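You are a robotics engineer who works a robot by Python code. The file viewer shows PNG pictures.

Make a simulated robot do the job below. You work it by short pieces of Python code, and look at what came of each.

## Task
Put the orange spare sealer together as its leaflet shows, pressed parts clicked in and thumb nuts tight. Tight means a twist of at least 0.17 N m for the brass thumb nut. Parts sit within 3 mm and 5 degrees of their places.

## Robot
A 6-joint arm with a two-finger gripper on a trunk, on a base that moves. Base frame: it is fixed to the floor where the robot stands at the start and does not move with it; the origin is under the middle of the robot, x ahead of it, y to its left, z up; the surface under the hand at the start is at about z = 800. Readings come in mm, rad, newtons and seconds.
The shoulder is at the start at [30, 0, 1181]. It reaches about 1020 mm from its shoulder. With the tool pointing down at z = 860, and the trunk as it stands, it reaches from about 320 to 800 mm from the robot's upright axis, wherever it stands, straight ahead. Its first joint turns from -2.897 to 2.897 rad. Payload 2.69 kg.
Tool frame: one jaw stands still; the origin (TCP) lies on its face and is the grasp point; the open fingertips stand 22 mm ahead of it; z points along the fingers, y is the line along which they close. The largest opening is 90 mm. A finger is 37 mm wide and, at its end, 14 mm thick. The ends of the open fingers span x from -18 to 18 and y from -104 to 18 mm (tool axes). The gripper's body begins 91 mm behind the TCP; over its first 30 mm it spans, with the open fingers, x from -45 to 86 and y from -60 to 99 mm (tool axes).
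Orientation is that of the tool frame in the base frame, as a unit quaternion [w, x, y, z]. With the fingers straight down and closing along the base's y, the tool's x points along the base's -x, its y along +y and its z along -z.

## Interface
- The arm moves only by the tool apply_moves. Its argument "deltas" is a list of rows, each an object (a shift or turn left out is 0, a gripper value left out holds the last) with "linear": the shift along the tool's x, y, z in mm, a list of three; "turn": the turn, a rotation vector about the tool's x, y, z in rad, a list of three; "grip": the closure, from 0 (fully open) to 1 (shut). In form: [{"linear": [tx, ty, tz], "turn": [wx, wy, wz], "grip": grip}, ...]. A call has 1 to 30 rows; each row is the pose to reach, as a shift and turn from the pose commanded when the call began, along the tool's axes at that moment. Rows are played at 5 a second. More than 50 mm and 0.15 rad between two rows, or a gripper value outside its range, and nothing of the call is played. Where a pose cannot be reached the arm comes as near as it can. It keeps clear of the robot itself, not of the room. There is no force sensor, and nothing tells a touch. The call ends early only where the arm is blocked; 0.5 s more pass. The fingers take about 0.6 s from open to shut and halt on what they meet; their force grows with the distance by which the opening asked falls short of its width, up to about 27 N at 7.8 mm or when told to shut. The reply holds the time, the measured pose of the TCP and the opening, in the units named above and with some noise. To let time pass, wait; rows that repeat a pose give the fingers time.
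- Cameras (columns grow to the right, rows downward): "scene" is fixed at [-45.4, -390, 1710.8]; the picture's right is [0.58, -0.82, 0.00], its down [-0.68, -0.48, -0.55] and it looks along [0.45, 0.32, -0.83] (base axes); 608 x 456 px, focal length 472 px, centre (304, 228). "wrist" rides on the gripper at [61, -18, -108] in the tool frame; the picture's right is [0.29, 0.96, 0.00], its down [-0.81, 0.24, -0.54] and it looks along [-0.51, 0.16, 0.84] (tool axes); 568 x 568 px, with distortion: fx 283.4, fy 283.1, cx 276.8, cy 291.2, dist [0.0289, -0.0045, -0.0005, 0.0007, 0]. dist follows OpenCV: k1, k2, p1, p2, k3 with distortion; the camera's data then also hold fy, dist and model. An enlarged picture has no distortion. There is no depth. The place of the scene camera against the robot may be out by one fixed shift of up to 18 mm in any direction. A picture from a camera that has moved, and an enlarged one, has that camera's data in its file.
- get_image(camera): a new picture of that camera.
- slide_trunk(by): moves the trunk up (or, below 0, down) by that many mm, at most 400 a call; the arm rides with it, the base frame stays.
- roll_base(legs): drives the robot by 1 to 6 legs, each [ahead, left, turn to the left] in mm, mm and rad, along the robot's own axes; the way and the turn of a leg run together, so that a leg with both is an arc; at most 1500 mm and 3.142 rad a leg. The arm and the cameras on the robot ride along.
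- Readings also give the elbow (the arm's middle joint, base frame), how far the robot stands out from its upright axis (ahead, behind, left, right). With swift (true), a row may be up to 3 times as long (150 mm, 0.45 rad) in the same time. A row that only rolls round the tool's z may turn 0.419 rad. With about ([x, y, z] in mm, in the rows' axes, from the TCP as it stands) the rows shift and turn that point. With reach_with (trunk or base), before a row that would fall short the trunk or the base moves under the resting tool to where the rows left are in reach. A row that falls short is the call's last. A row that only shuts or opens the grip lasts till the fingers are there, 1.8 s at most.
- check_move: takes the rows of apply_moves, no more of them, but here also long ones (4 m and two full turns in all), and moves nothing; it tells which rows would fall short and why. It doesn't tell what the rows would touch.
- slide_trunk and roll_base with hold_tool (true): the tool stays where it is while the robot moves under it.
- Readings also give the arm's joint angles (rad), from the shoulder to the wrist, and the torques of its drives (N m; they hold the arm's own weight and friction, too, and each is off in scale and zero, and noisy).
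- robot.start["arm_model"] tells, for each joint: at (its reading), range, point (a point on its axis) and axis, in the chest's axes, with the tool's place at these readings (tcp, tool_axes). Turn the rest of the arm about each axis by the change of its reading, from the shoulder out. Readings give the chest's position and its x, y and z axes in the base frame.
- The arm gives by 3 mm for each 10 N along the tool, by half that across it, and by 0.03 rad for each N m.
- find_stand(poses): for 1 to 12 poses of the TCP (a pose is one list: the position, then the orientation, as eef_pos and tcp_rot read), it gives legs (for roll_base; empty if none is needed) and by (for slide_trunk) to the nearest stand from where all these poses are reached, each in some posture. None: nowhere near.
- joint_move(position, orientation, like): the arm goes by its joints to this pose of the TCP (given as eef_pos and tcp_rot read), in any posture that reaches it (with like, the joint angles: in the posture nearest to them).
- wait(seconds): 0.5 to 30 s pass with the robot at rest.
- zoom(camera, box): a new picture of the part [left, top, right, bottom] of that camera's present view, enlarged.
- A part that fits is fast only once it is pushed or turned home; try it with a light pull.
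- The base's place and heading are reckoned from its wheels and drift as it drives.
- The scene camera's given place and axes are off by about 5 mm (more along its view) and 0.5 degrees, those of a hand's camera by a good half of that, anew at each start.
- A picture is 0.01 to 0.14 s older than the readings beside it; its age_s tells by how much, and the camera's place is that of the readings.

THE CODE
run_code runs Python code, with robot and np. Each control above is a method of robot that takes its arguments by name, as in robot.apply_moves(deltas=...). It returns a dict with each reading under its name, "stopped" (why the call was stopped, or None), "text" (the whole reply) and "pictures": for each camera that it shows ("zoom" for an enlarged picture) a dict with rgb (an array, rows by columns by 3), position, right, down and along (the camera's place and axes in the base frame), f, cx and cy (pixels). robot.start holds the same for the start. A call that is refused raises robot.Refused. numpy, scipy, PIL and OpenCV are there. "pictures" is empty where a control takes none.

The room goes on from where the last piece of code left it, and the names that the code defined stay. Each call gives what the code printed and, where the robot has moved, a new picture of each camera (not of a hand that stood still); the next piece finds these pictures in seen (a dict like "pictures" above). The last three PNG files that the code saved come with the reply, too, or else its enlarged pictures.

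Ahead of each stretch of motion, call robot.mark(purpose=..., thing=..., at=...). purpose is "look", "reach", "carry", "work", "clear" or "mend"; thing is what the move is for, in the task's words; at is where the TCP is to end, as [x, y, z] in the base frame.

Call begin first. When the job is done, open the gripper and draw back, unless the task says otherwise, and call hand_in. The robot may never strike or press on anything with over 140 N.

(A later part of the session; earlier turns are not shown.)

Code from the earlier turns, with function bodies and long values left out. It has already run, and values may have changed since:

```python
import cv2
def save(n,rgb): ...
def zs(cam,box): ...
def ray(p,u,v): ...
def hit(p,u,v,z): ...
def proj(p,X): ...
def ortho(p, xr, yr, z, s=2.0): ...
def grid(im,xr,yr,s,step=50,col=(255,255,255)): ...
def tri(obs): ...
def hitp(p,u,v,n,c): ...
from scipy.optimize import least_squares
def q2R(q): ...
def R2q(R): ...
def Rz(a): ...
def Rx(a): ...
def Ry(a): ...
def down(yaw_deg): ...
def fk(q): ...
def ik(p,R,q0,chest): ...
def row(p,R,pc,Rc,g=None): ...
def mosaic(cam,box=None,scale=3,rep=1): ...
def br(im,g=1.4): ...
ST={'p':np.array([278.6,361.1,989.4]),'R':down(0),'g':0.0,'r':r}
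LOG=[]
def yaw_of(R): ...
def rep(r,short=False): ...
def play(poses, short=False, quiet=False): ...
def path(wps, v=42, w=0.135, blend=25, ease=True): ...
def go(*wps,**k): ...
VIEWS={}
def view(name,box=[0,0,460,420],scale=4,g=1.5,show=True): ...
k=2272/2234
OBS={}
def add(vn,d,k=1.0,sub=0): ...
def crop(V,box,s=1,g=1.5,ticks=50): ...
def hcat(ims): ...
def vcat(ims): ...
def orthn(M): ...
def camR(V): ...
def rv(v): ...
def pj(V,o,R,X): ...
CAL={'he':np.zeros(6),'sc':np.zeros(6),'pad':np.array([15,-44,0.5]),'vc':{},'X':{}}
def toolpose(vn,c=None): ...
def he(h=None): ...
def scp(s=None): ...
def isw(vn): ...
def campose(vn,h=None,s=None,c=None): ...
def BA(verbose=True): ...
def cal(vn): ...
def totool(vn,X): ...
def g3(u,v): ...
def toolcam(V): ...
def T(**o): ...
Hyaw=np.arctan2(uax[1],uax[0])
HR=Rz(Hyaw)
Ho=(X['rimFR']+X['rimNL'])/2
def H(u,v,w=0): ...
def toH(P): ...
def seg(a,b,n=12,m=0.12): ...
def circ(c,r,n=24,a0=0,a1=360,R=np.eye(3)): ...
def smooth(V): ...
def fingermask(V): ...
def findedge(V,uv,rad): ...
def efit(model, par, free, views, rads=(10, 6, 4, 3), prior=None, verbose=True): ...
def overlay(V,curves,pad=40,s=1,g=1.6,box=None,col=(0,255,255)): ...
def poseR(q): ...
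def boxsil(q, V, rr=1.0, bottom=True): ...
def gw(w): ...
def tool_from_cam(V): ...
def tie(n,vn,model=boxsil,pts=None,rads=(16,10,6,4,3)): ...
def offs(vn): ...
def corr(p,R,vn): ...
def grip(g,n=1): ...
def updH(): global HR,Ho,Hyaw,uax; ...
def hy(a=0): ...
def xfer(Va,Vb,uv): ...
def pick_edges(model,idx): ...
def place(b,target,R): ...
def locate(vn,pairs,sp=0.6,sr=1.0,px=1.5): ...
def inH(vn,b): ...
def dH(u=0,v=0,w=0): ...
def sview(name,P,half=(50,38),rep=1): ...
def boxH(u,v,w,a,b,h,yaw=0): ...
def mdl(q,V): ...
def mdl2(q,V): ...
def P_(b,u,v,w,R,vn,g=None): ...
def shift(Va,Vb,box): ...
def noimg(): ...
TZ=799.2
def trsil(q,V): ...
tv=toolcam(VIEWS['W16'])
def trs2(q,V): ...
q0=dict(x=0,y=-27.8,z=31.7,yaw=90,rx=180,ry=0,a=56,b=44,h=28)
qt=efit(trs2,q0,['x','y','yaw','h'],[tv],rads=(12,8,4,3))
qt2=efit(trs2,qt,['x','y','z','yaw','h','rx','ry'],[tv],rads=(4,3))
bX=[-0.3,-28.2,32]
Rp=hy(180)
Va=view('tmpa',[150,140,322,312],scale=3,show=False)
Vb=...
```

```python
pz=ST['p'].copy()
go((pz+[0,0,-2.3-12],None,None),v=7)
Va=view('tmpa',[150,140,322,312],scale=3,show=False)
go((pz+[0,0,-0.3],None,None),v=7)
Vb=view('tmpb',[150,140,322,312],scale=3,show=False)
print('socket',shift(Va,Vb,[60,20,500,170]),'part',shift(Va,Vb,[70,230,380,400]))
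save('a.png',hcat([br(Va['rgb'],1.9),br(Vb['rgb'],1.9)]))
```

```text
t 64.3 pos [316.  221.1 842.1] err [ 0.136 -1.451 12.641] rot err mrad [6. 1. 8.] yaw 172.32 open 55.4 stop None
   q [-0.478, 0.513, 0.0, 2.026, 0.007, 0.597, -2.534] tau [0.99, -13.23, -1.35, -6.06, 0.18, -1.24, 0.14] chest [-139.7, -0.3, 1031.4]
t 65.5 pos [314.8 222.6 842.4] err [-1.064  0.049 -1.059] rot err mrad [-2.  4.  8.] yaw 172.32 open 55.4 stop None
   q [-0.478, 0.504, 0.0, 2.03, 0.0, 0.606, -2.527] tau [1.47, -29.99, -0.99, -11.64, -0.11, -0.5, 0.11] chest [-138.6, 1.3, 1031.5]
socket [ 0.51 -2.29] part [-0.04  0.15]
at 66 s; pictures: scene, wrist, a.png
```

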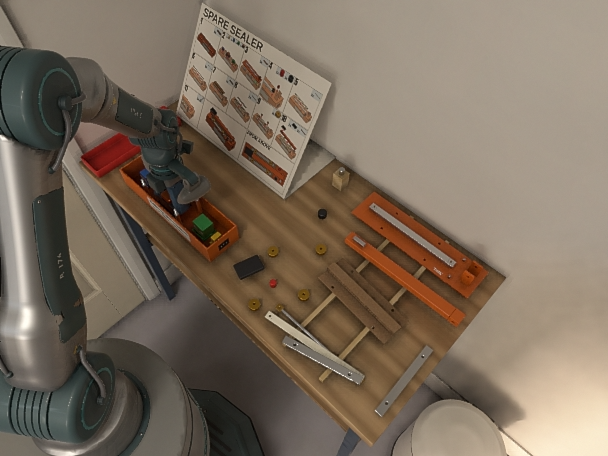

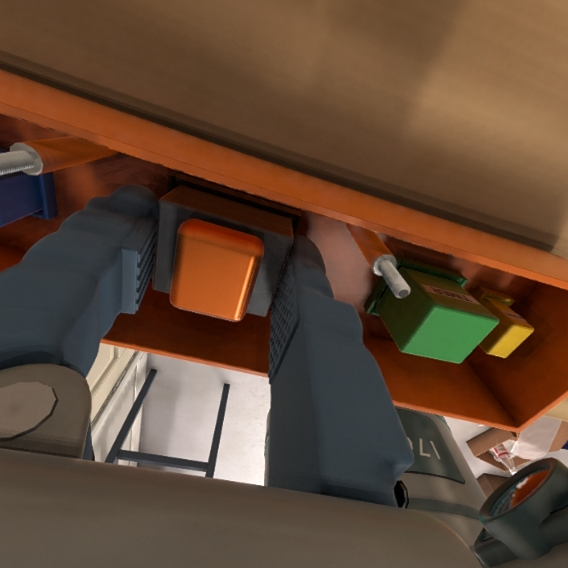

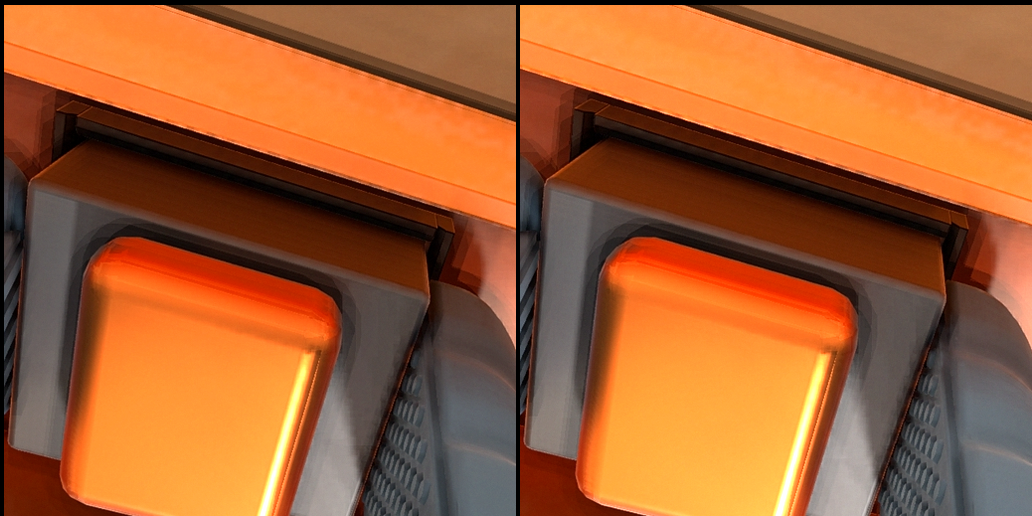

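```python
go((ST['p']+[0,0,1.6],None,None),v=7,ease=False)
Vc=view('tmpc',[150,140,322,312],scale=3,show=False)
print('socket',shift(Va,Vc,[60,20,500,170]),'part',shift(Va,Vc,[70,230,380,400]));noimg()
```

```text
t 66.1 pos [315.8 221.1 844.6] err [-0.064 -1.451 -0.459] rot err mrad [-0. -1.  8.] yaw 172.32 open 55.4 stop None
   q [-0.48, 0.499, 0.0, 2.032, -0.003, 0.606, -2.524] tau [0.74, -28.67, -1.3, -11.7, 0.19, -0.2, 0.03] chest [-138.6, 1.2, 1031.5]
socket [-4.1  -9.28] part [0.   0.11]
at 66 s; pictures: scene, wrist, z.png
```

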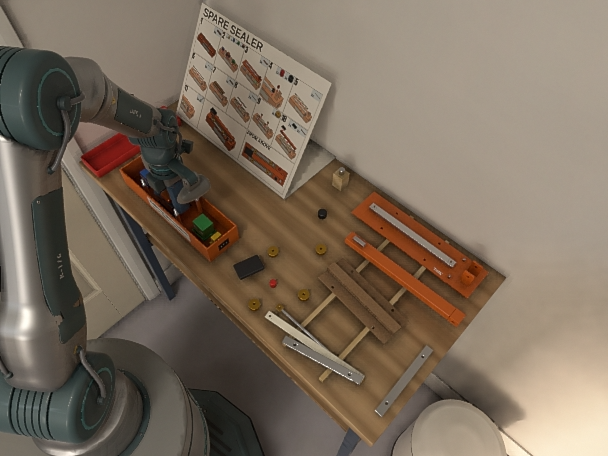

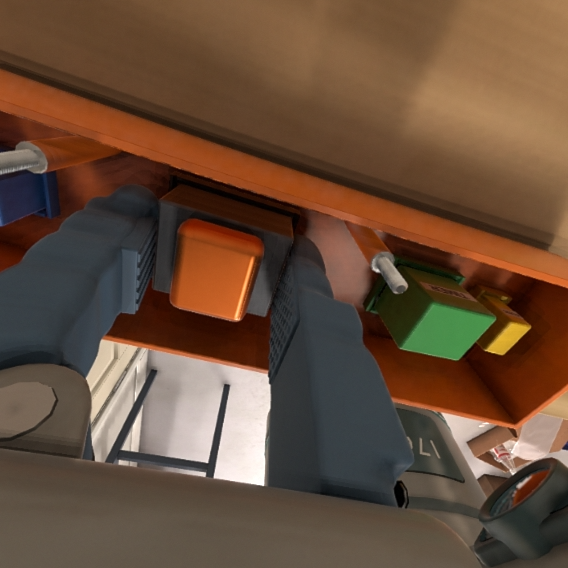

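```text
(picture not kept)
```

```python
go((pz+[0,0,5.5],None,None),(pz+[0,0,-2.3-11],None,None),v=7,blend=0.5,short=True)
robot.mark(purpose='clear',thing='transformer',at=(pz+[0,0,60]).tolist())
go((pz+[0,0,-3.2],None,None),v=12,short=True)
grip(gw(64))
p0=ST['p'].copy()
# timer as it stands: bottom (89.8,0.15,15.6), leaning 4.3 deg toward +u
Rp=hy(180)
pt=H(90+17.85+3.2,0,15.6+32+34)
robot.mark(purpose='mend',thing='green timer: press home again',at=H(108,0,42).tolist())
go((p0+dH(1.2,0,5),None,None),(p0+dH(1.2,0,48),None,gw(58)),(pt+[0,0,8],Rp,gw(50)),(pt,Rp,gw(48)),blend=10,v=32)
V=view('W17',[130,100,400,370],scale=4,g=1.7)
```

```text
t 67.2 pos [315.2 222.4 840.9] err [-0.664 -0.151 10.441] rot err mrad [ 4. -1.  8.] yaw 172.32 open 55.4 stop None
t 67.8 pos [315.2 222.5 840.9] err [-0.664 -0.051  0.341] rot err mrad [ 6. -3.  6.] yaw 172.21 open 55.4 stop None
t 68.6 pos [315.1 222.5 841. ] err [-0.764 -0.051  0.441] rot err mrad [ 2. -1.  2.] yaw 171.98 open 63.5 stop None
t 70.5 pos [298.9 119.7 882.1] err [-1.671 -0.346  1.403] rot err mrad [-0. -4.  1.] yaw 172.20 open 47.8 stop None
   q [-0.281, 0.34, 0.0, 2.175, 0.0, 0.62, -2.724] tau [0.28, -21.75, -1.47, -9.0, 0.02, -0.04, 0.13] chest [-138.7, 0.5, 1031.1]
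at 70 s; pictures: scene, wrist, W17.png
```

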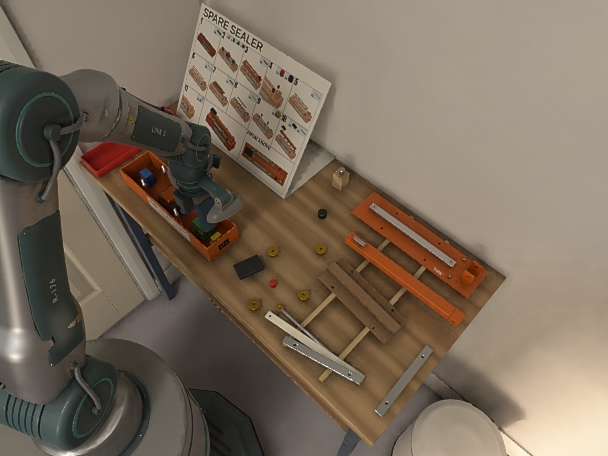

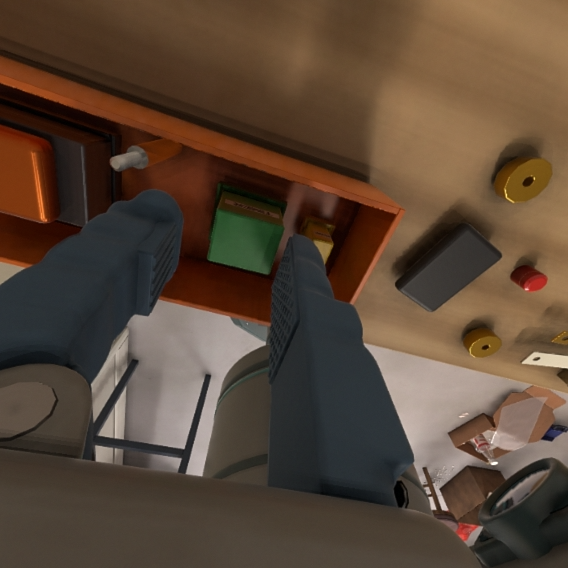

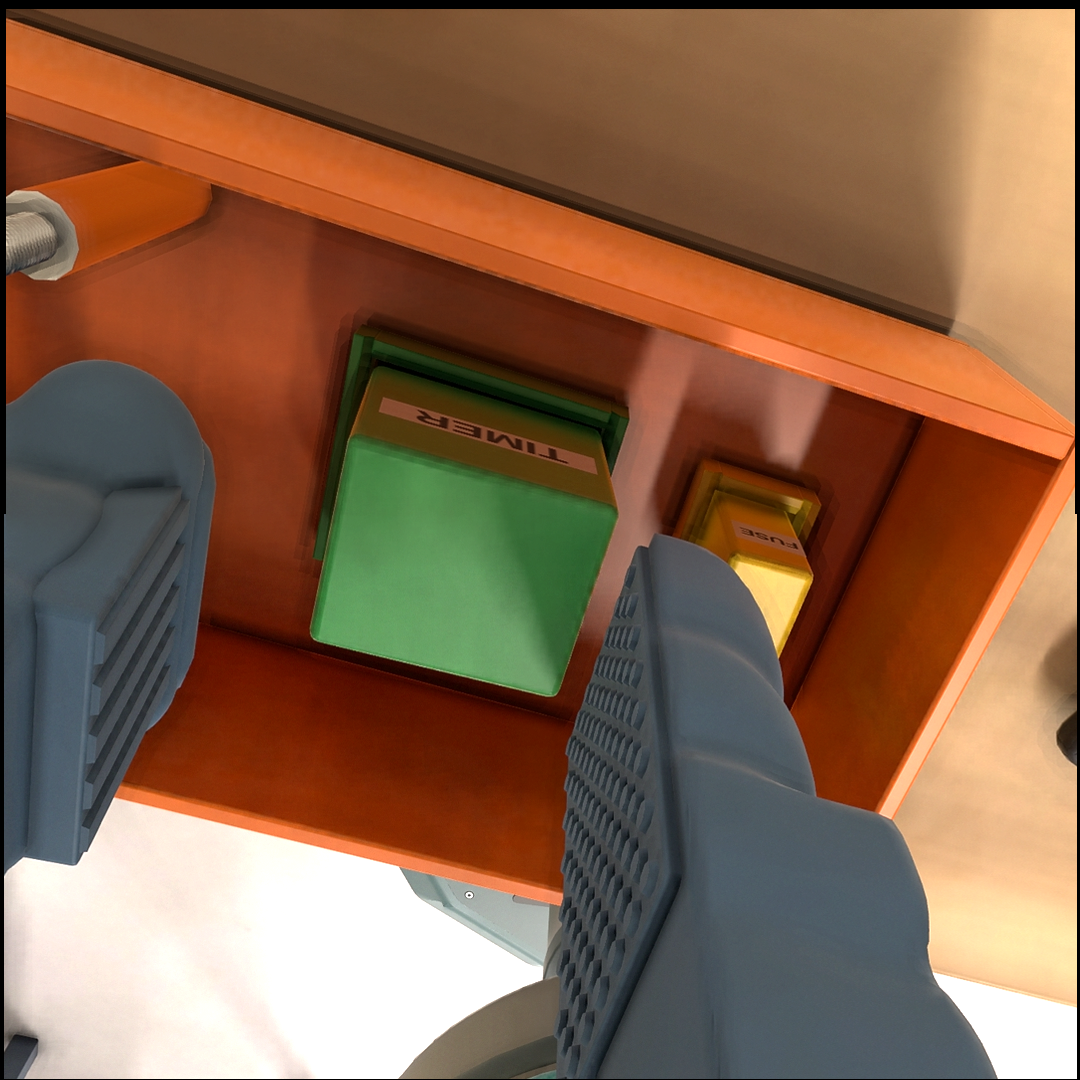

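```python
Vf=view('W17f',[280,195,375,290],scale=6,show=False)
save('a.png',crop(Vf,[60,80,420,440],3,2.2))
tf=toolcam(VIEWS['h_fuse'])
print('in hand, label',np.array([hitp(tf,*uv,[1,0,0],11.3) for uv in [(433,254),(568,289),(571,327),(432,291)]]))
t6=toolcam(VIEWS['W7'])
print('pressed, label',np.array([hitp(t6,*uv,[1,0,0],11.3) for uv in [(251,370),(341,393),(343,418),(249,394)]]))
```

```text
in hand, label [[ 11.3   -12.069  14.239]
 [ 11.3    -0.979  14.902]
 [ 11.3    -0.889   7.861]
 [ 11.3   -11.81    7.318]]
pressed, label [[ 11.3   -11.785  14.238]
 [ 11.3    -0.685  15.001]
 [ 11.3    -0.605   8.04 ]
 [ 11.3   -11.697   7.393]]
at 70 s; pictures: a.png
```

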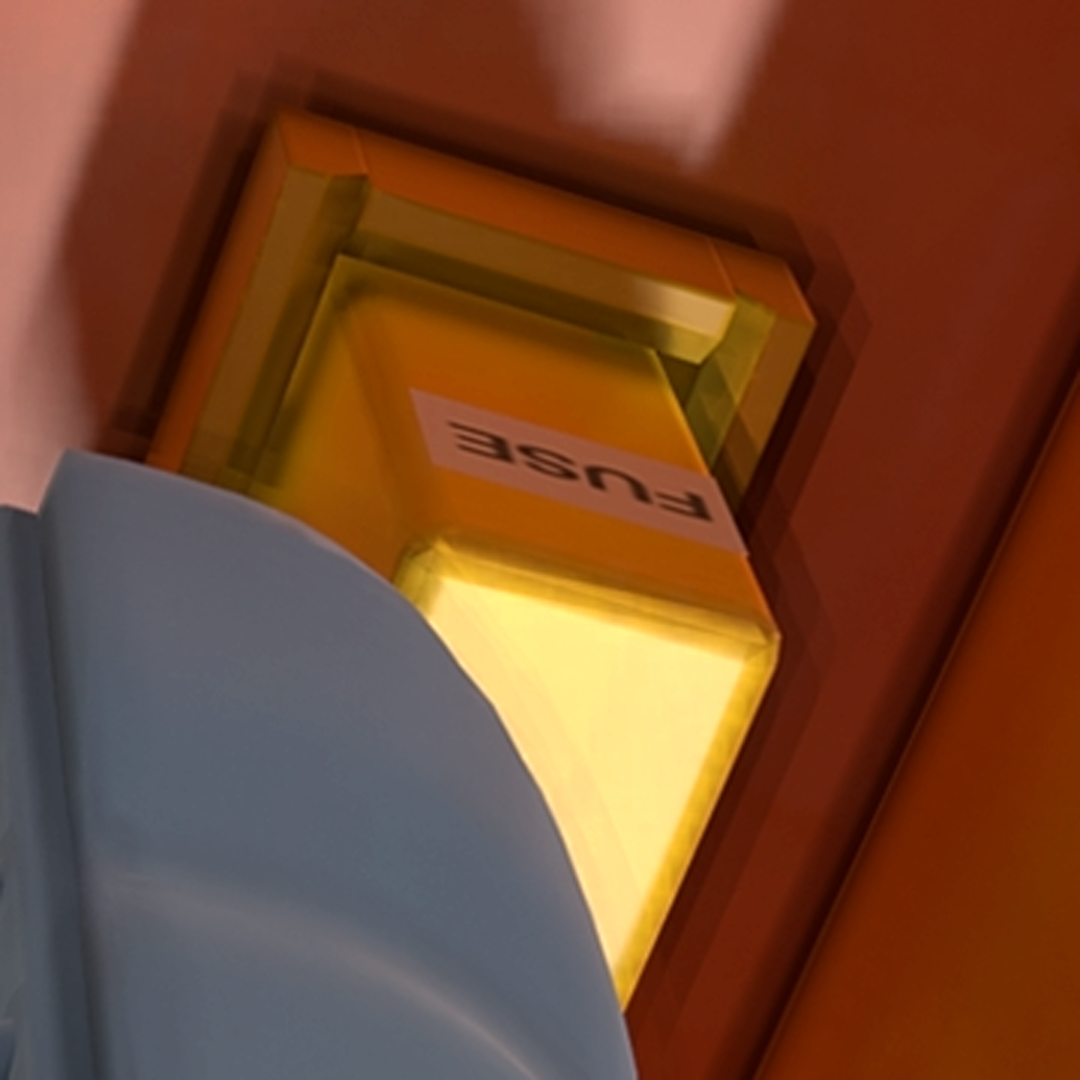

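```python
def cc(u,v,box=(60,80),s=3): return (box[0]+(u+.5)/s-.5,box[1]+(v+.5)/s-.5)
locate('W17f',[(H(125.1,14.6,17),cc(289,166)),(H(144.7,14.6,17),cc(818,322))],px=1.5)
cf=cal('W17f');nv=HR[:,1]
for uv in [(411,389),(712,475),(750,558),(434,465)]: print('label',toH(hitp(cf,*cc(*uv),nv,H(0,11.0,0)@nv)))
print('inner corner',toH(hit(cf,*cc(338,254),Ho[2]+15.2)),toH(hit(cf,*cc(700,365),Ho[2]+15.2)))
for w_ in (39.5,40.2,41): print('top',[toH(hit(cf,*cc(*uv),Ho[2]+w_)) for uv in [(432,575),(748,660),(615,975)]])
q=boxH(134.9,0,10.2,13,22,30);q.update(rx=0,ry=0)
def mdl3(q,V):
    if V is not cf: return mdl(q,V)
    o=np.array([q['x'],q['y'],q['z']]);R=poseR(q)
    L=[seg([5.55,11,15.8],[-5.55,11,15.8]),seg([5.55,11,23.5],[-5.55,11,23.5]),seg([-5.55,11,15.8],[-5.55,11,23.5],6),seg([5.4,9.9,30],[-5.4,9.9,30]),seg([5.4,9.9,30],[5.4,-3,30])]
    return [c@R.T+o for c in L]
save('a.png',overlay(cf,mdl3(q,cf),s=3,g=2.2))
```

```text
view corr [ 0.66   0.068 -0.413  0.04  -0.092 -0.044] res px [ 1.6 -0.8 -1.6  0.3]
label [129.799  11.     26.287]
label [140.87   11.     25.796]
label [140.979  11.     33.279]
label [129.808  11.     33.415]
inner corner [128.069  11.499  15.2  ] [141.97   11.471  15.2  ]
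top [array([129.609,   9.508,  39.5  ]), array([140.349,   9.771,  39.5  ]), array([140.498,  -1.933,  39.5  ])]
top [array([129.436,   9.749,  40.2  ]), array([140.127,  10.011,  40.2  ]), array([140.275,  -1.639,  40.2  ])]
top [array([129.238,  10.025,  41.   ]), array([139.873,  10.286,  41.   ]), array([140.02 ,  -1.304,  41.   ])]
at 70 s; pictures: a.png
```

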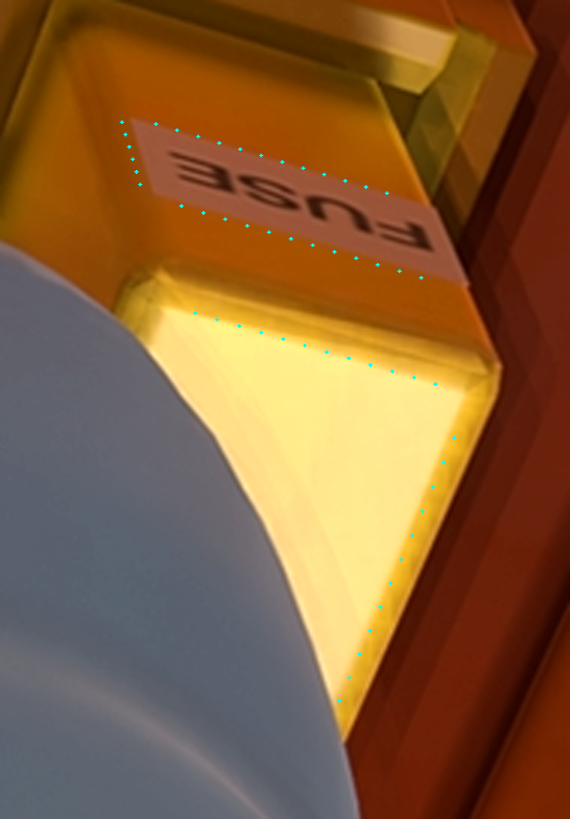

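```python
CAL['vc']['W17']=CAL['vc']['W17f'].copy()
Rp=hy(180);O=[0,0,0]
ps=path([P_(O,111.4,0,62,Rp,'W17',gw(46)),P_(O,111.0,0,52,Rp,'W17',gw(45)),P_(O,108.6,0,47.8,Rp,'W17',gw(43))],v=12,blend=2)
play(ps+[(ps[-1][0],ps[-1][1],1.0)])
Va=view('tmpa',[190,170,332,312],scale=4,show=False)
tv=toolcam(Va)
qt=efit(lambda q,V:boxsil(q,V,bottom=False),dict(x=0,y=-17.85,z=32,yaw=90,rx=180,ry=0,a=35.7,b=29.8,h=35.6),['x','y','z','yaw'],[tv],rads=(10,6,4,3),prior={'z':1})
print(inH('tmpa',[qt['x'],qt['y'],qt['z']]))
save('a.png',overlay(tv,boxsil(qt,tv),s=1.5,g=1.8))
```

```text
t 72.6 pos [300.1 122.6 845.5] err [-1.037 -0.646 -0.876] rot err mrad [-3.  0.  4.] yaw 172.32 open 35.2 stop None
   q [-0.29, 0.417, 0.0, 2.182, -0.005, 0.543, -2.71] tau [1.49, -22.14, -1.67, -8.06, -0.06, -0.02, 0.01] chest [-138.6, 0.6, 1031.1]
{'x': 1.12, 'y': -18.07, 'z': 32.26, 'yaw': 88.89} n 61 med px 1.01
[90.576 -0.14  14.883]
at 73 s; pictures: scene, wrist, a.png
```

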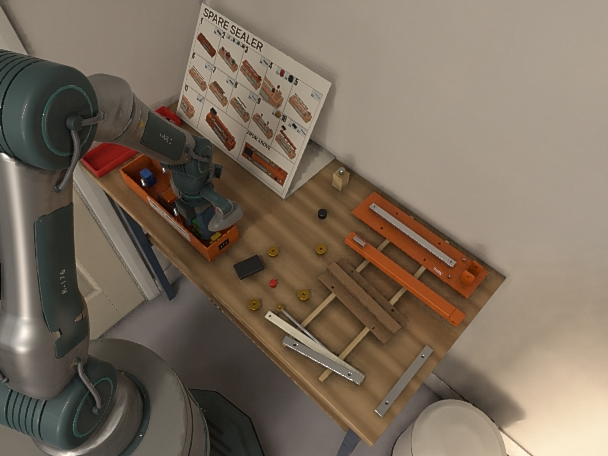

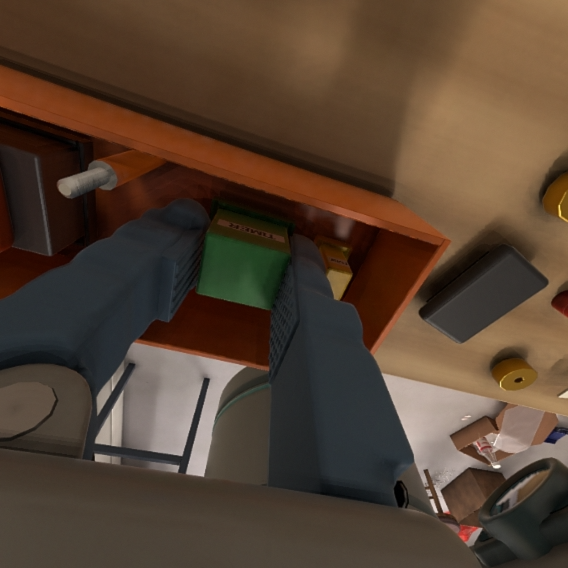

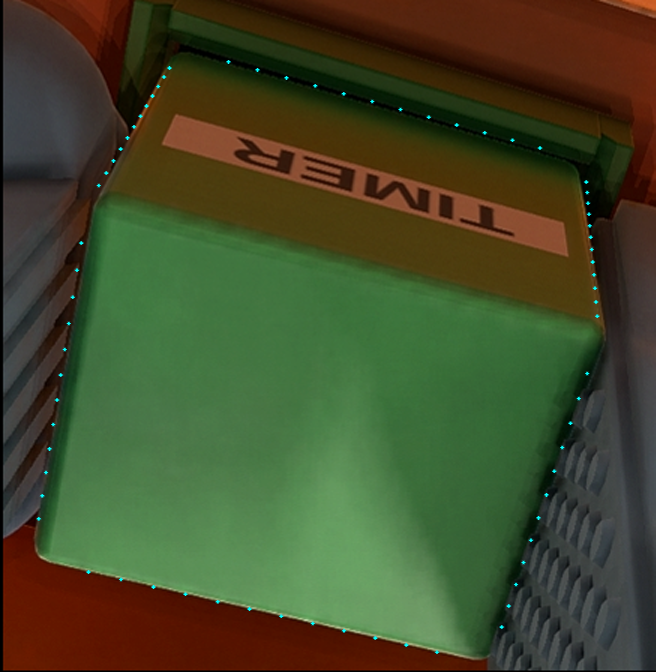

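```python
robot.mark(purpose='work',thing='green timer: press home, light pull',at=H(108,0,42.3).tolist())
go(P_(O,108.0,0,50.5,Rp,'W17'),P_(O,107.9,0,42.3-7,Rp,'W17'),v=5,blend=0.5)
Va=view('tmpa',[190,170,332,312],scale=4,show=False)
print(inH('tmpa',[0.7,-17.9,32]))
go((ST['p']+[0,0,7+2.6],None,None),v=6)
Vb=view('tmpb',[190,170,332,312],scale=4,show=False)
print('socket',shift(Va,Vb,[90,90,430,190]),'part',shift(Va,Vb,[100,200,400,320]))
save('a.png',hcat([br(Va['rgb'],1.7),br(Vb['rgb'],1.7)]))
```

```text
t 74.0 pos [300.6 123.7 841.1] err [-0.632 -0.239  7.224] rot err mrad [ 6. -8.  6.] yaw 172.43 open 34.8 stop None
   q [-0.288, 0.431, 0.0, 2.185, 0.01, 0.518, -2.728] tau [0.78, -12.84, -1.33, -5.69, -0.26, -0.71, 0.21] chest [-140.1, 0.1, 1031.2]
[89.116  0.65  10.24 ]
t 75.5 pos [301.4 124.3 842.8] err [ 0.168  0.361 -0.676] rot err mrad [-1.  2.  6.] yaw 172.43 open 34.8 stop None
   q [-0.29, 0.426, 0.0, 2.182, 0.002, 0.538, -2.717] tau [1.64, -27.29, -1.69, -10.76, -0.33, -0.27, 0.14] chest [-137.9, 0.7, 1031.0]
socket [-0.54  0.74] part [-0.09 -0.14]
at 76 s; pictures: scene, wrist, a.png
```

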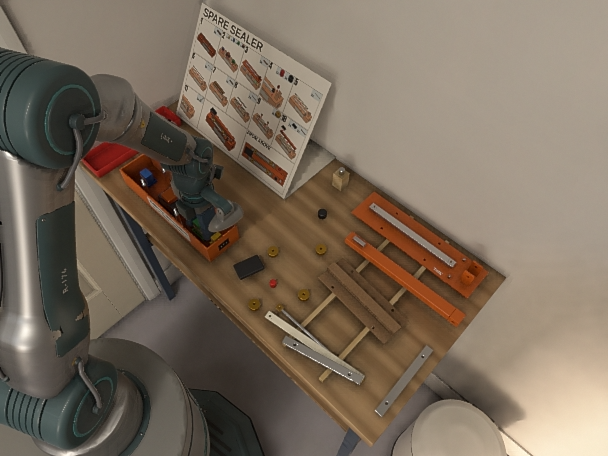

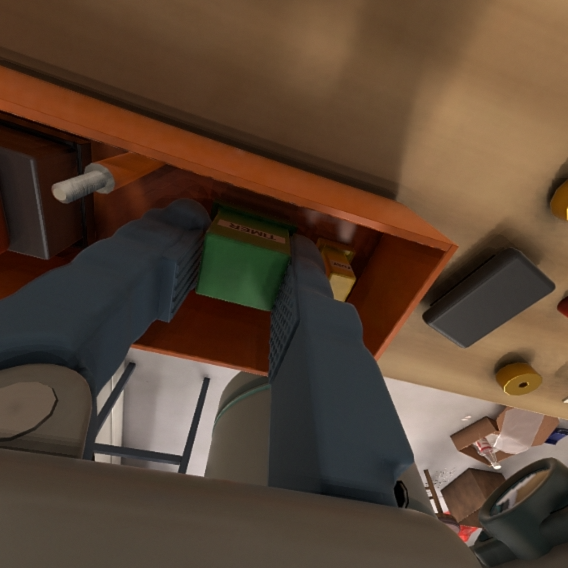

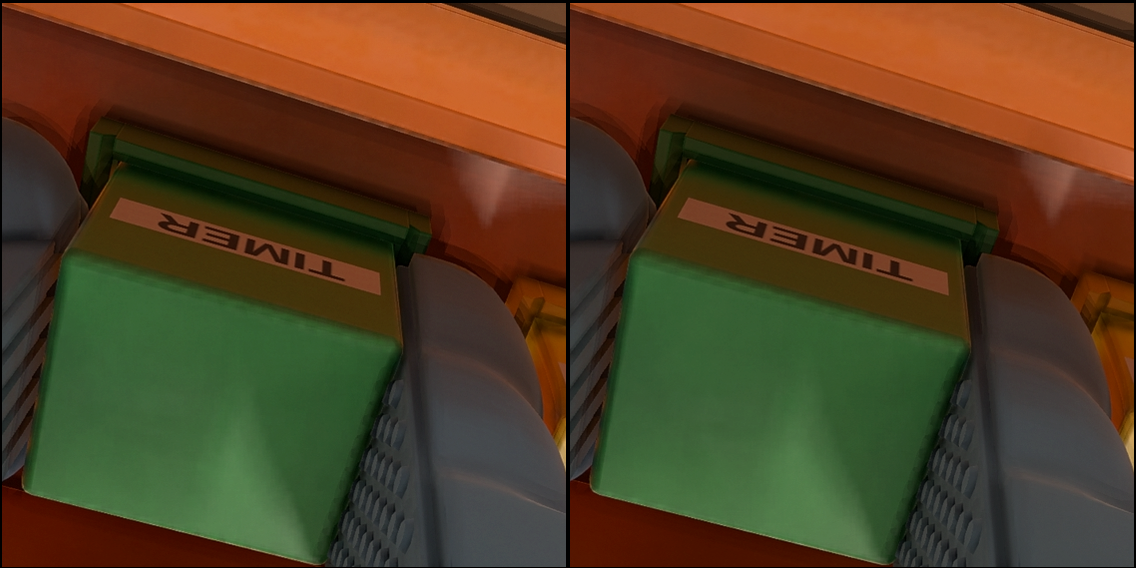

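```python
robot.mark(purpose='clear',thing='green timer',at=(ST['p']+[0,0,-2]).tolist())
play([(ST['p']+[0,0,-2.3],ST['R'],1.0)],quiet=True)
grip(gw(46))
robot.mark(purpose='work',thing='yellow fuse: check that it is fast',at=(ST['p']+dH(5,0,0)).tolist())
NB=[290,215,385,310]
N0=view('N0',NB,scale=6,show=False)
go((ST['p']+dH(3.6,0,0),None,None),v=3,ease=False)
N1=view('N1',NB,scale=6,show=False)
save('a.png',hcat([br(N0['rgb'],1.9),br(N1['rgb'],1.9)]))
```

```text
t 77.7 pos [300.5 123.  840.9] err [-0.732 -0.939 -0.276] rot err mrad [1. 0. 6.] yaw 172.43 open 45.8 stop None
t 78.6 pos [301.  119.7 842. ] err [ 0.26  -0.673  0.824] rot err mrad [1. 0. 6.] yaw 172.43 open 45.8 stop None
   q [-0.283, 0.426, 0.0, 2.187, 0.0, 0.531, -2.724] tau [0.96, -21.64, -1.26, -7.54, -0.13, -0.06, 0.06] chest [-138.4, 0.5, 1030.7]
at 79 s; pictures: scene, wrist, a.png
```

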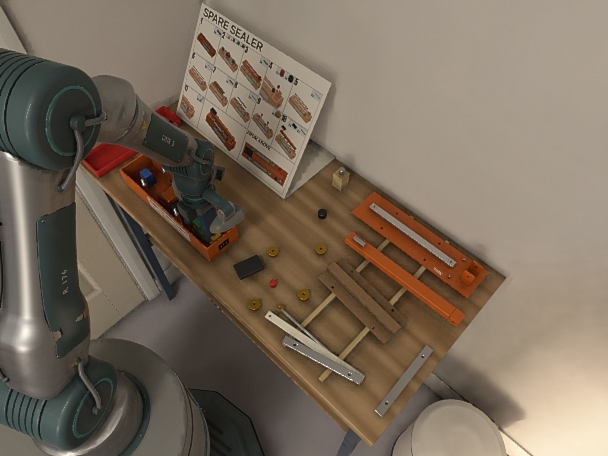

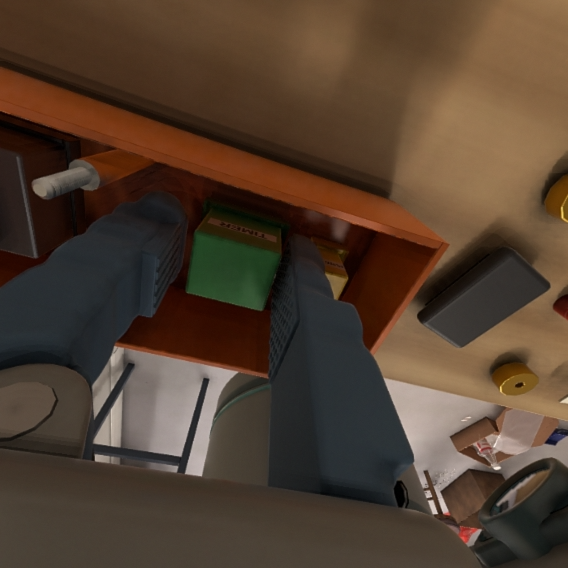

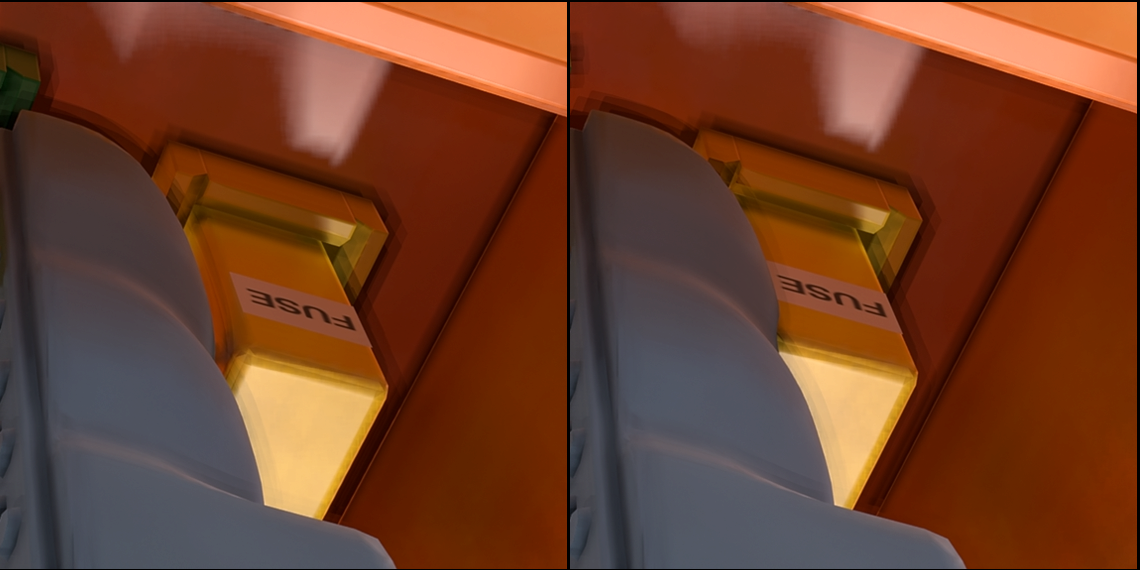

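```python
def track(Va,Vb,c,h=22,R=90):
    a=smooth(Va);b=smooth(Vb);x,y=int(c[0]),int(c[1]);t=a[y-h:y+h+1,x-h:x+h+1]
    l,tp=max(0,x-h-R),max(0,y-h-R);m=cv2.matchTemplate(b[tp:y+h+R,l:x+h+R],t,cv2.TM_CCOEFF_NORMED)
    j,i=np.unravel_index(m.argmax(),m.shape);j=int(np.clip(j,1,m.shape[0]-2));i=int(np.clip(i,1,m.shape[1]-2))
    dx=.5*(m[j,i-1]-m[j,i+1])/(m[j,i-1]-2*m[j,i]+m[j,i+1]);dy=.5*(m[j-1,i]-m[j+1,i])/(m[j-1,i]-2*m[j,i]+m[j+1,i])
    return np.array([l+i+h+dx,tp+j+h+dy])-[x,y]+c,m.max()
locate('N0',[(H(144.7,14.6,17),(388,234)),(H(125.1,14.6,17),(168,172))]);cN=cal('N0')
refs=[hit(cN,362,232,Ho[2]+17),hit(cN,556,112,Ho[2]+35)];fpt=hitp(cN,338,322,nv,H(0,11,0)@nv)
def nudge(V):
    a,s1=track(N0,V,(362,232));f_,s2=track(N0,V,(338,322),h=18)
    d=refs[0]-hit(cN,*a,Ho[2]+17)      # hand shift
    exp=proj(cN,fpt-d);e=toH(hitp(cN,*f_,nv,(fpt-d)@nv))-toH(fpt-d)
    print('hand moved',d@HR,'fuse label moved',e,round(s1,2),round(s2,2))
nudge(N1);print(inH('N0',[0,0,0]))
go((ST['p']+dH(1.3,0,0),None,None),v=3,ease=False)
N2=view('N2',NB,scale=6,show=False);nudge(N2);noimg()
```

```text
view corr [ 0.298 -0.903 -0.566  0.025 -0.009 -0.117] res px [-3.6  0.1  5.7 -0.3]
hand moved [ 3.481 -0.202  0.   ] fuse label moved [0.    0.    0.083] 1.0 0.98
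[108.632  -0.027  41.942]
t 79.0 pos [300.6 118.1 840.7] err [ 0.038 -0.985 -0.476] rot err mrad [1. 0. 6.] yaw 172.43 open 45.8 stop None
   q [-0.281, 0.426, 0.0, 2.189, 0.0, 0.531, -2.726] tau [1.91, -21.71, -1.62, -7.15, -0.2, -0.04, 0.03] chest [-138.2, -0.2, 1031.8]
hand moved [ 4.166 -0.252  0.   ] fuse label moved [ 0.318  0.    -0.015] 0.99 0.99
at 79 s; pictures: scene, wrist, z.png
```

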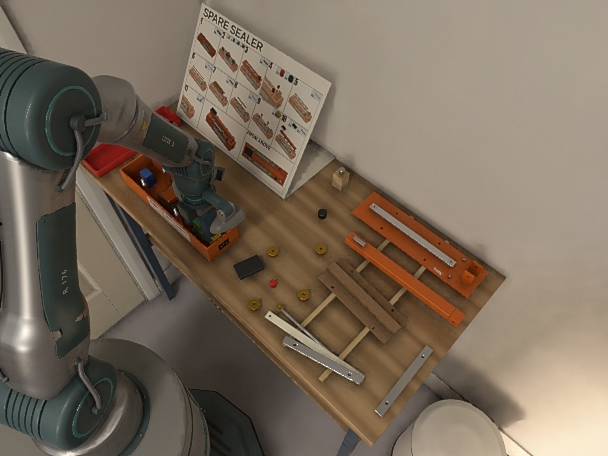

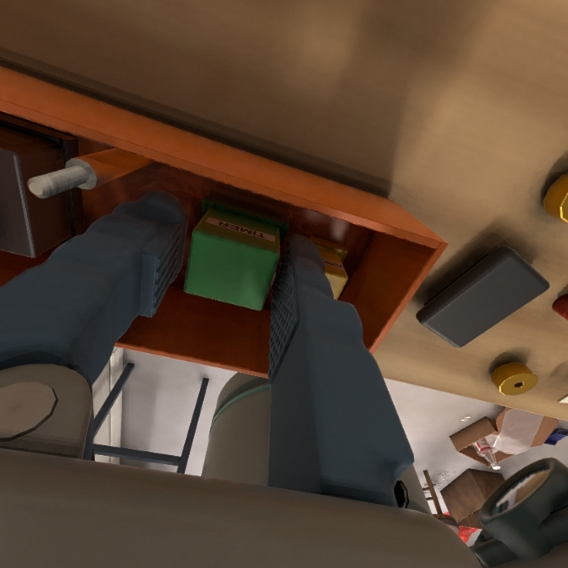

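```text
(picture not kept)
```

```python
def taus(n=3):
    T_=[]
    for i in range(n):
        r=robot.wait(seconds=0.5);T_.append(r['joint torques'])
    ST['r']=r;return np.mean(T_,0)
tN=taus(3);print(tN)
N3=view('N3',NB,scale=6,show=False);nudge(N3);noimg()
for l in LOG[-8:]: print(l[3]['time_s'],l[3]['joint torques'])
```

```text
[  1.753 -21.8    -1.403  -7.537  -0.287   0.063   0.067]
hand moved [ 4.215 -0.257  0.   ] fuse label moved [0.323 0.    0.038] 0.99 0.99
70.5 [0.28, -21.75, -1.47, -9.0, 0.02, -0.04, 0.13]
72.6 [1.49, -22.14, -1.67, -8.06, -0.06, -0.02, 0.01]
74.0 [0.78, -12.84, -1.33, -5.69, -0.26, -0.71, 0.21]
75.5 [1.64, -27.29, -1.69, -10.76, -0.33, -0.27, 0.14]
76.3 [0.71, -22.05, -1.59, -8.9, 0.11, -0.29, 0.06]
77.7 [-0.05, -22.0, -1.53, -7.99, 0.11, -0.17, 0.09]
78.6 [0.96, -21.64, -1.26, -7.54, -0.13, -0.06, 0.06]
79.0 [1.91, -21.71, -1.62, -7.15, -0.2, -0.04, 0.03]
at 81 s; pictures: scene, wrist, z.png
```

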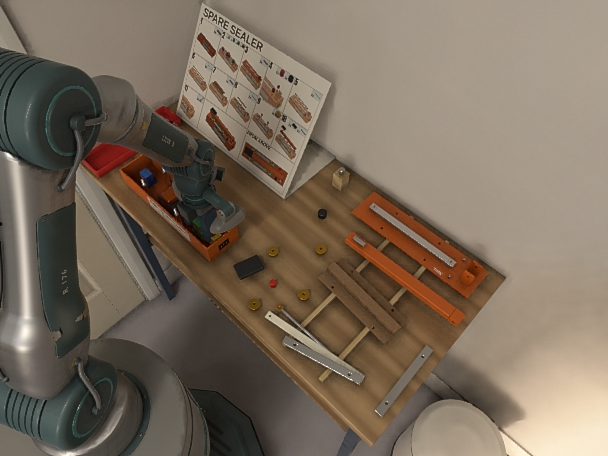

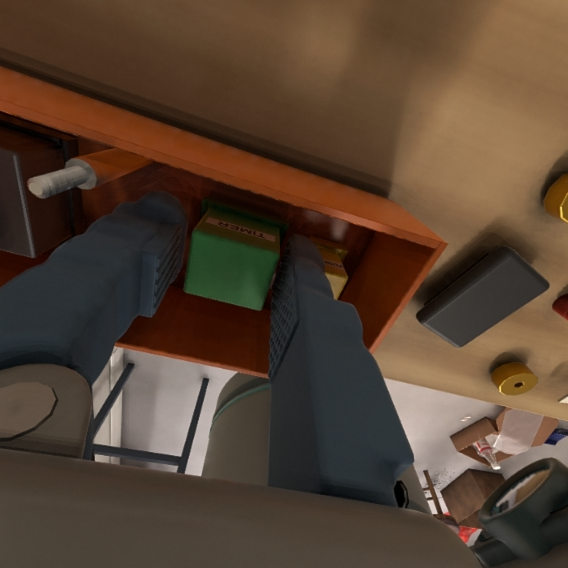

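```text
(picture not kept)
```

```python
BA(False);updH()
sD=sview('sD',[560,-265,815],half=(85,70),rep=2)
save('a.png',crop(sD,[0,0,1020,840],1.6,1.3))
VIEWS['sW']=mosaic('scene',[410,340,520,440],scale=6);sW=cal('sW');save('b.png',br(sW['rgb'],1.6))
cT2=cal('T2');print('back edge',toH(hit(cT2,640,15,TZ)),toH(hit(cT2,1610,690,TZ)))
```

```text
211.8184098655443 809.5853398018752 809.6091600632844
[315.759 230.059 799.097] -97.85692295900539
back edge [174.248 382.9     0.103] [645.287 383.243   0.103]
at 81 s; pictures: a.png, b.png
```

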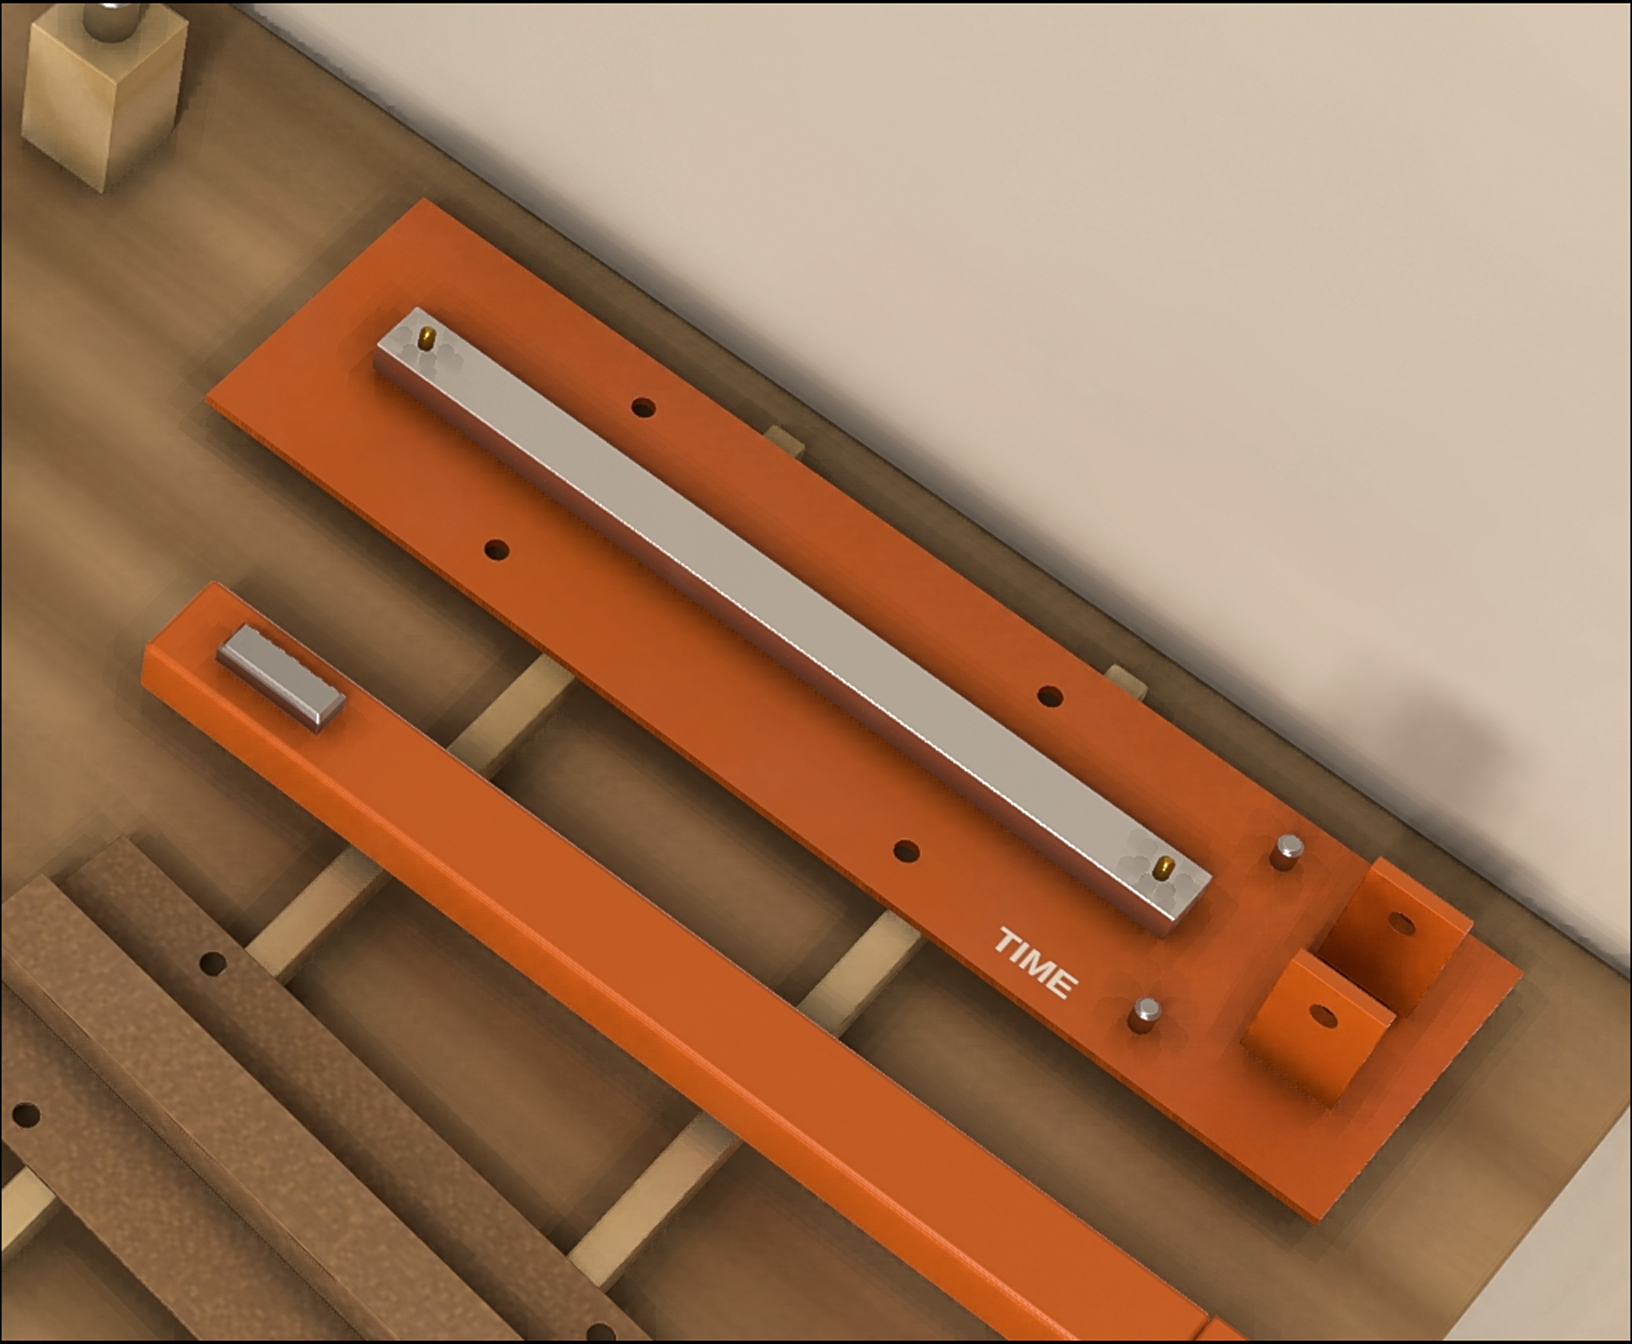

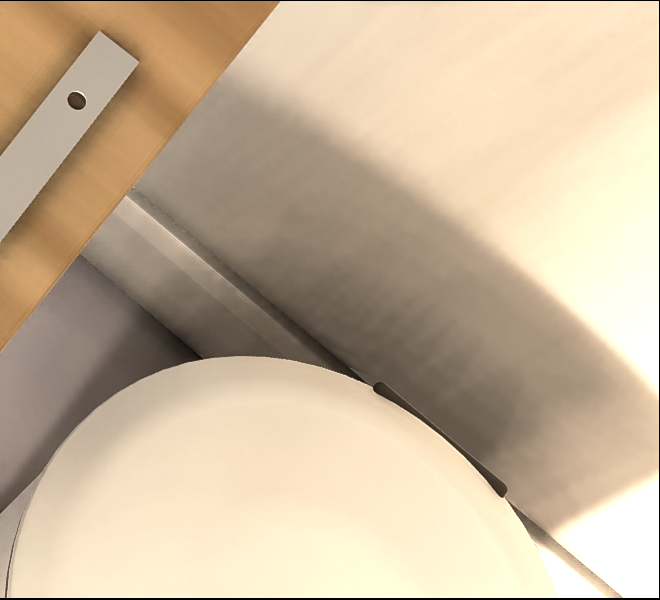

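```python
def d_(u,v): return ((u+.5)/1.6-.5,(v+.5)/1.6-.5)
holes={'FL':(643,407),'NL':(496,549),'FR':(1050,696),'NR':(906,851)};hp={'FL':(-80,29),'NL':(-80,-29),'FR':(40,29),'NR':(40,-29)}
cor={'FL':(424,197),'NL':(205,400),'FR':(1524,971),'NR':(1317,1217)};cp={'FL':(-160,42.5),'NL':(-160,-42.5),'FR':(160,42.5),'NR':(160,-42.5)}
def f(x,z=None):
    R=Rz(x[3]);o=np.array([x[0],x[1],x[2] if z is None else z])
    return np.concatenate([proj(sD,o+R@[*hp[k_],0])-d_(*holes[k_]) for k_ in hp]+[0.5*(proj(sD,o+R@[*cp[k_],0])-d_(*cor[k_])) for k_ in cp])
s=least_squares(f,[565,-265,812,Hyaw]);print(s.x,np.degrees(s.x[3]),s.fun.round(1))
s=least_squares(f,[565,-265,812,Hyaw],args=(812.2,));print(s.x,np.degrees(s.x[3]))
Do=np.array([s.x[0],s.x[1],812.2]);DR=Rz(s.x[3]);print('deck in H',toH(Do))
def toD(P): return (np.asarray(P)-Do)@DR
def vert(V,top,base,z0):
    B=hit(V,*base,z0);s=least_squares(lambda h:proj(V,B+[0,0,h[0]])-top,[10]);return B,s.x[0]
for n,a,b in [('anvil NL',(377,346),(373,366)),('anvil NR',(1173,922),(1165,941)),('pin far',(1290,845),(1283,862)),('pin near',(1148,1009),(1141,1026)),('ear L',(1299,953),(1241,1043)),('ear R',(1389,1026),(1335,1108))]:
    B,h=vert(sD,d_(*a),d_(*b),812.2);print(n,toD(B),round(h,1))
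for h in (10,11,12): print(h,[toD(hit(sD,*d_(*p),812.2+h)).round(1) for p in [(416,306),(377,346),(1213,877),(1173,922),(424,346),(1161,876)]])
print('floor line',toH(hit(sW,80,257,0)),toH(hit(sW,200,356,0)))
```

```text
[ 566.349 -267.432  811.179   -1.707] -97.80989773474779 [-0.   0.4  0.2  0.6 -0.2 -0.2 -0.1 -0.3 -0.3  0.2  0.3 -1.5 -0.1 -0.1  0.5  0.5]
[ 565.666 -267.565  812.      -1.707] -97.81733827229377
deck in H [458.79  315.586  13.103]
anvil NL [-135.763   -7.192    0.   ] 8.4
anvil NR [96.548 -7.517  0.   ] 8.5
pin far [104.625  28.71    0.   ] 7.3
pin near [104.846 -29.559   0.   ] 7.7
ear L [123.54  -17.605   0.   ] 43.0
ear R [147.713 -16.862   0.   ] 39.3
10 [array([-136. ,    7.9,   10. ]), array([-135.2,   -8.3,   10. ]), array([96.3,  7.5, 10. ]), array([96.2, -8.6, 10. ]), array([-126.9,   -0.3,   10. ]), array([87.6, -0.4, 10. ])]
11 [array([-135.6,    7.2,   11. ]), array([-134.8,   -8.9,   11. ]), array([96.4,  6.9, 11. ]), array([96.3, -9.2, 11. ]), array([-126.5,   -0.9,   11. ]), array([87.7, -1.1, 11. ])]
12 [array([-135.2,    6.5,   12. ]), array([-134.5,   -9.6,   12. ]), array([96.5,  6.2, 12. ]), array([96.5, -9.9, 12. ]), array([-126.2,   -1.6,   12. ]), array([87.8, -1.8, 12. ])]
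floor line [ 653.761  369.187 -799.097] [ 738.654  370.883 -799.097]
at 81 s; pictures: none, as the robot has not moved
```

```python
Do[2]=811.4
def D(u,v,w=0): return Do+DR@np.array([u,v,w],float)
p0=ST['p'].copy()
robot.mark(purpose='clear',thing='yellow fuse',at=(p0+[0,0,58]).tolist())
play(path([(p0+dH(-2.6,0,1),None,None),(p0+dH(-2.8,0,27),None,None)],v=9,blend=1.5),quiet=True)
N4=view('N4',[150,130,434,272],scale=4,show=False)
Rg=down(np.degrees(np.arctan2(DR[1,0],DR[0,0]))+180)
ph=D(0,-8-7,22+45)
robot.mark(purpose='reach',thing='orange deck',at=D(0,-9,22.7).tolist())
go((p0+dH(-2.8,0,66),None,None),(ph+[-70,40,35],down(90),gw(34)),(ph,Rg,gw(34)),blend=22)
V=view('W18',[0,0,568,400],scale=3,g=1.2)
save('a.png',br(N4['rgb'],1.8))
```

```text
t 86.2 pos [ 551.2 -267.1  878.2] err [ 0.395 -1.575 -0.2  ] rot err mrad [-3.  3.  8.] yaw 82.62 open 34.6 stop None
   q [0.382, 0.944, 0.0, 1.051, -0.002, 1.145, -1.82] tau [0.62, -38.32, -1.59, -12.34, -0.04, 0.02, 0.08] chest [-136.4, -1.8, 1031.9]
at 86 s; pictures: scene, wrist, W18.png, a.png
```

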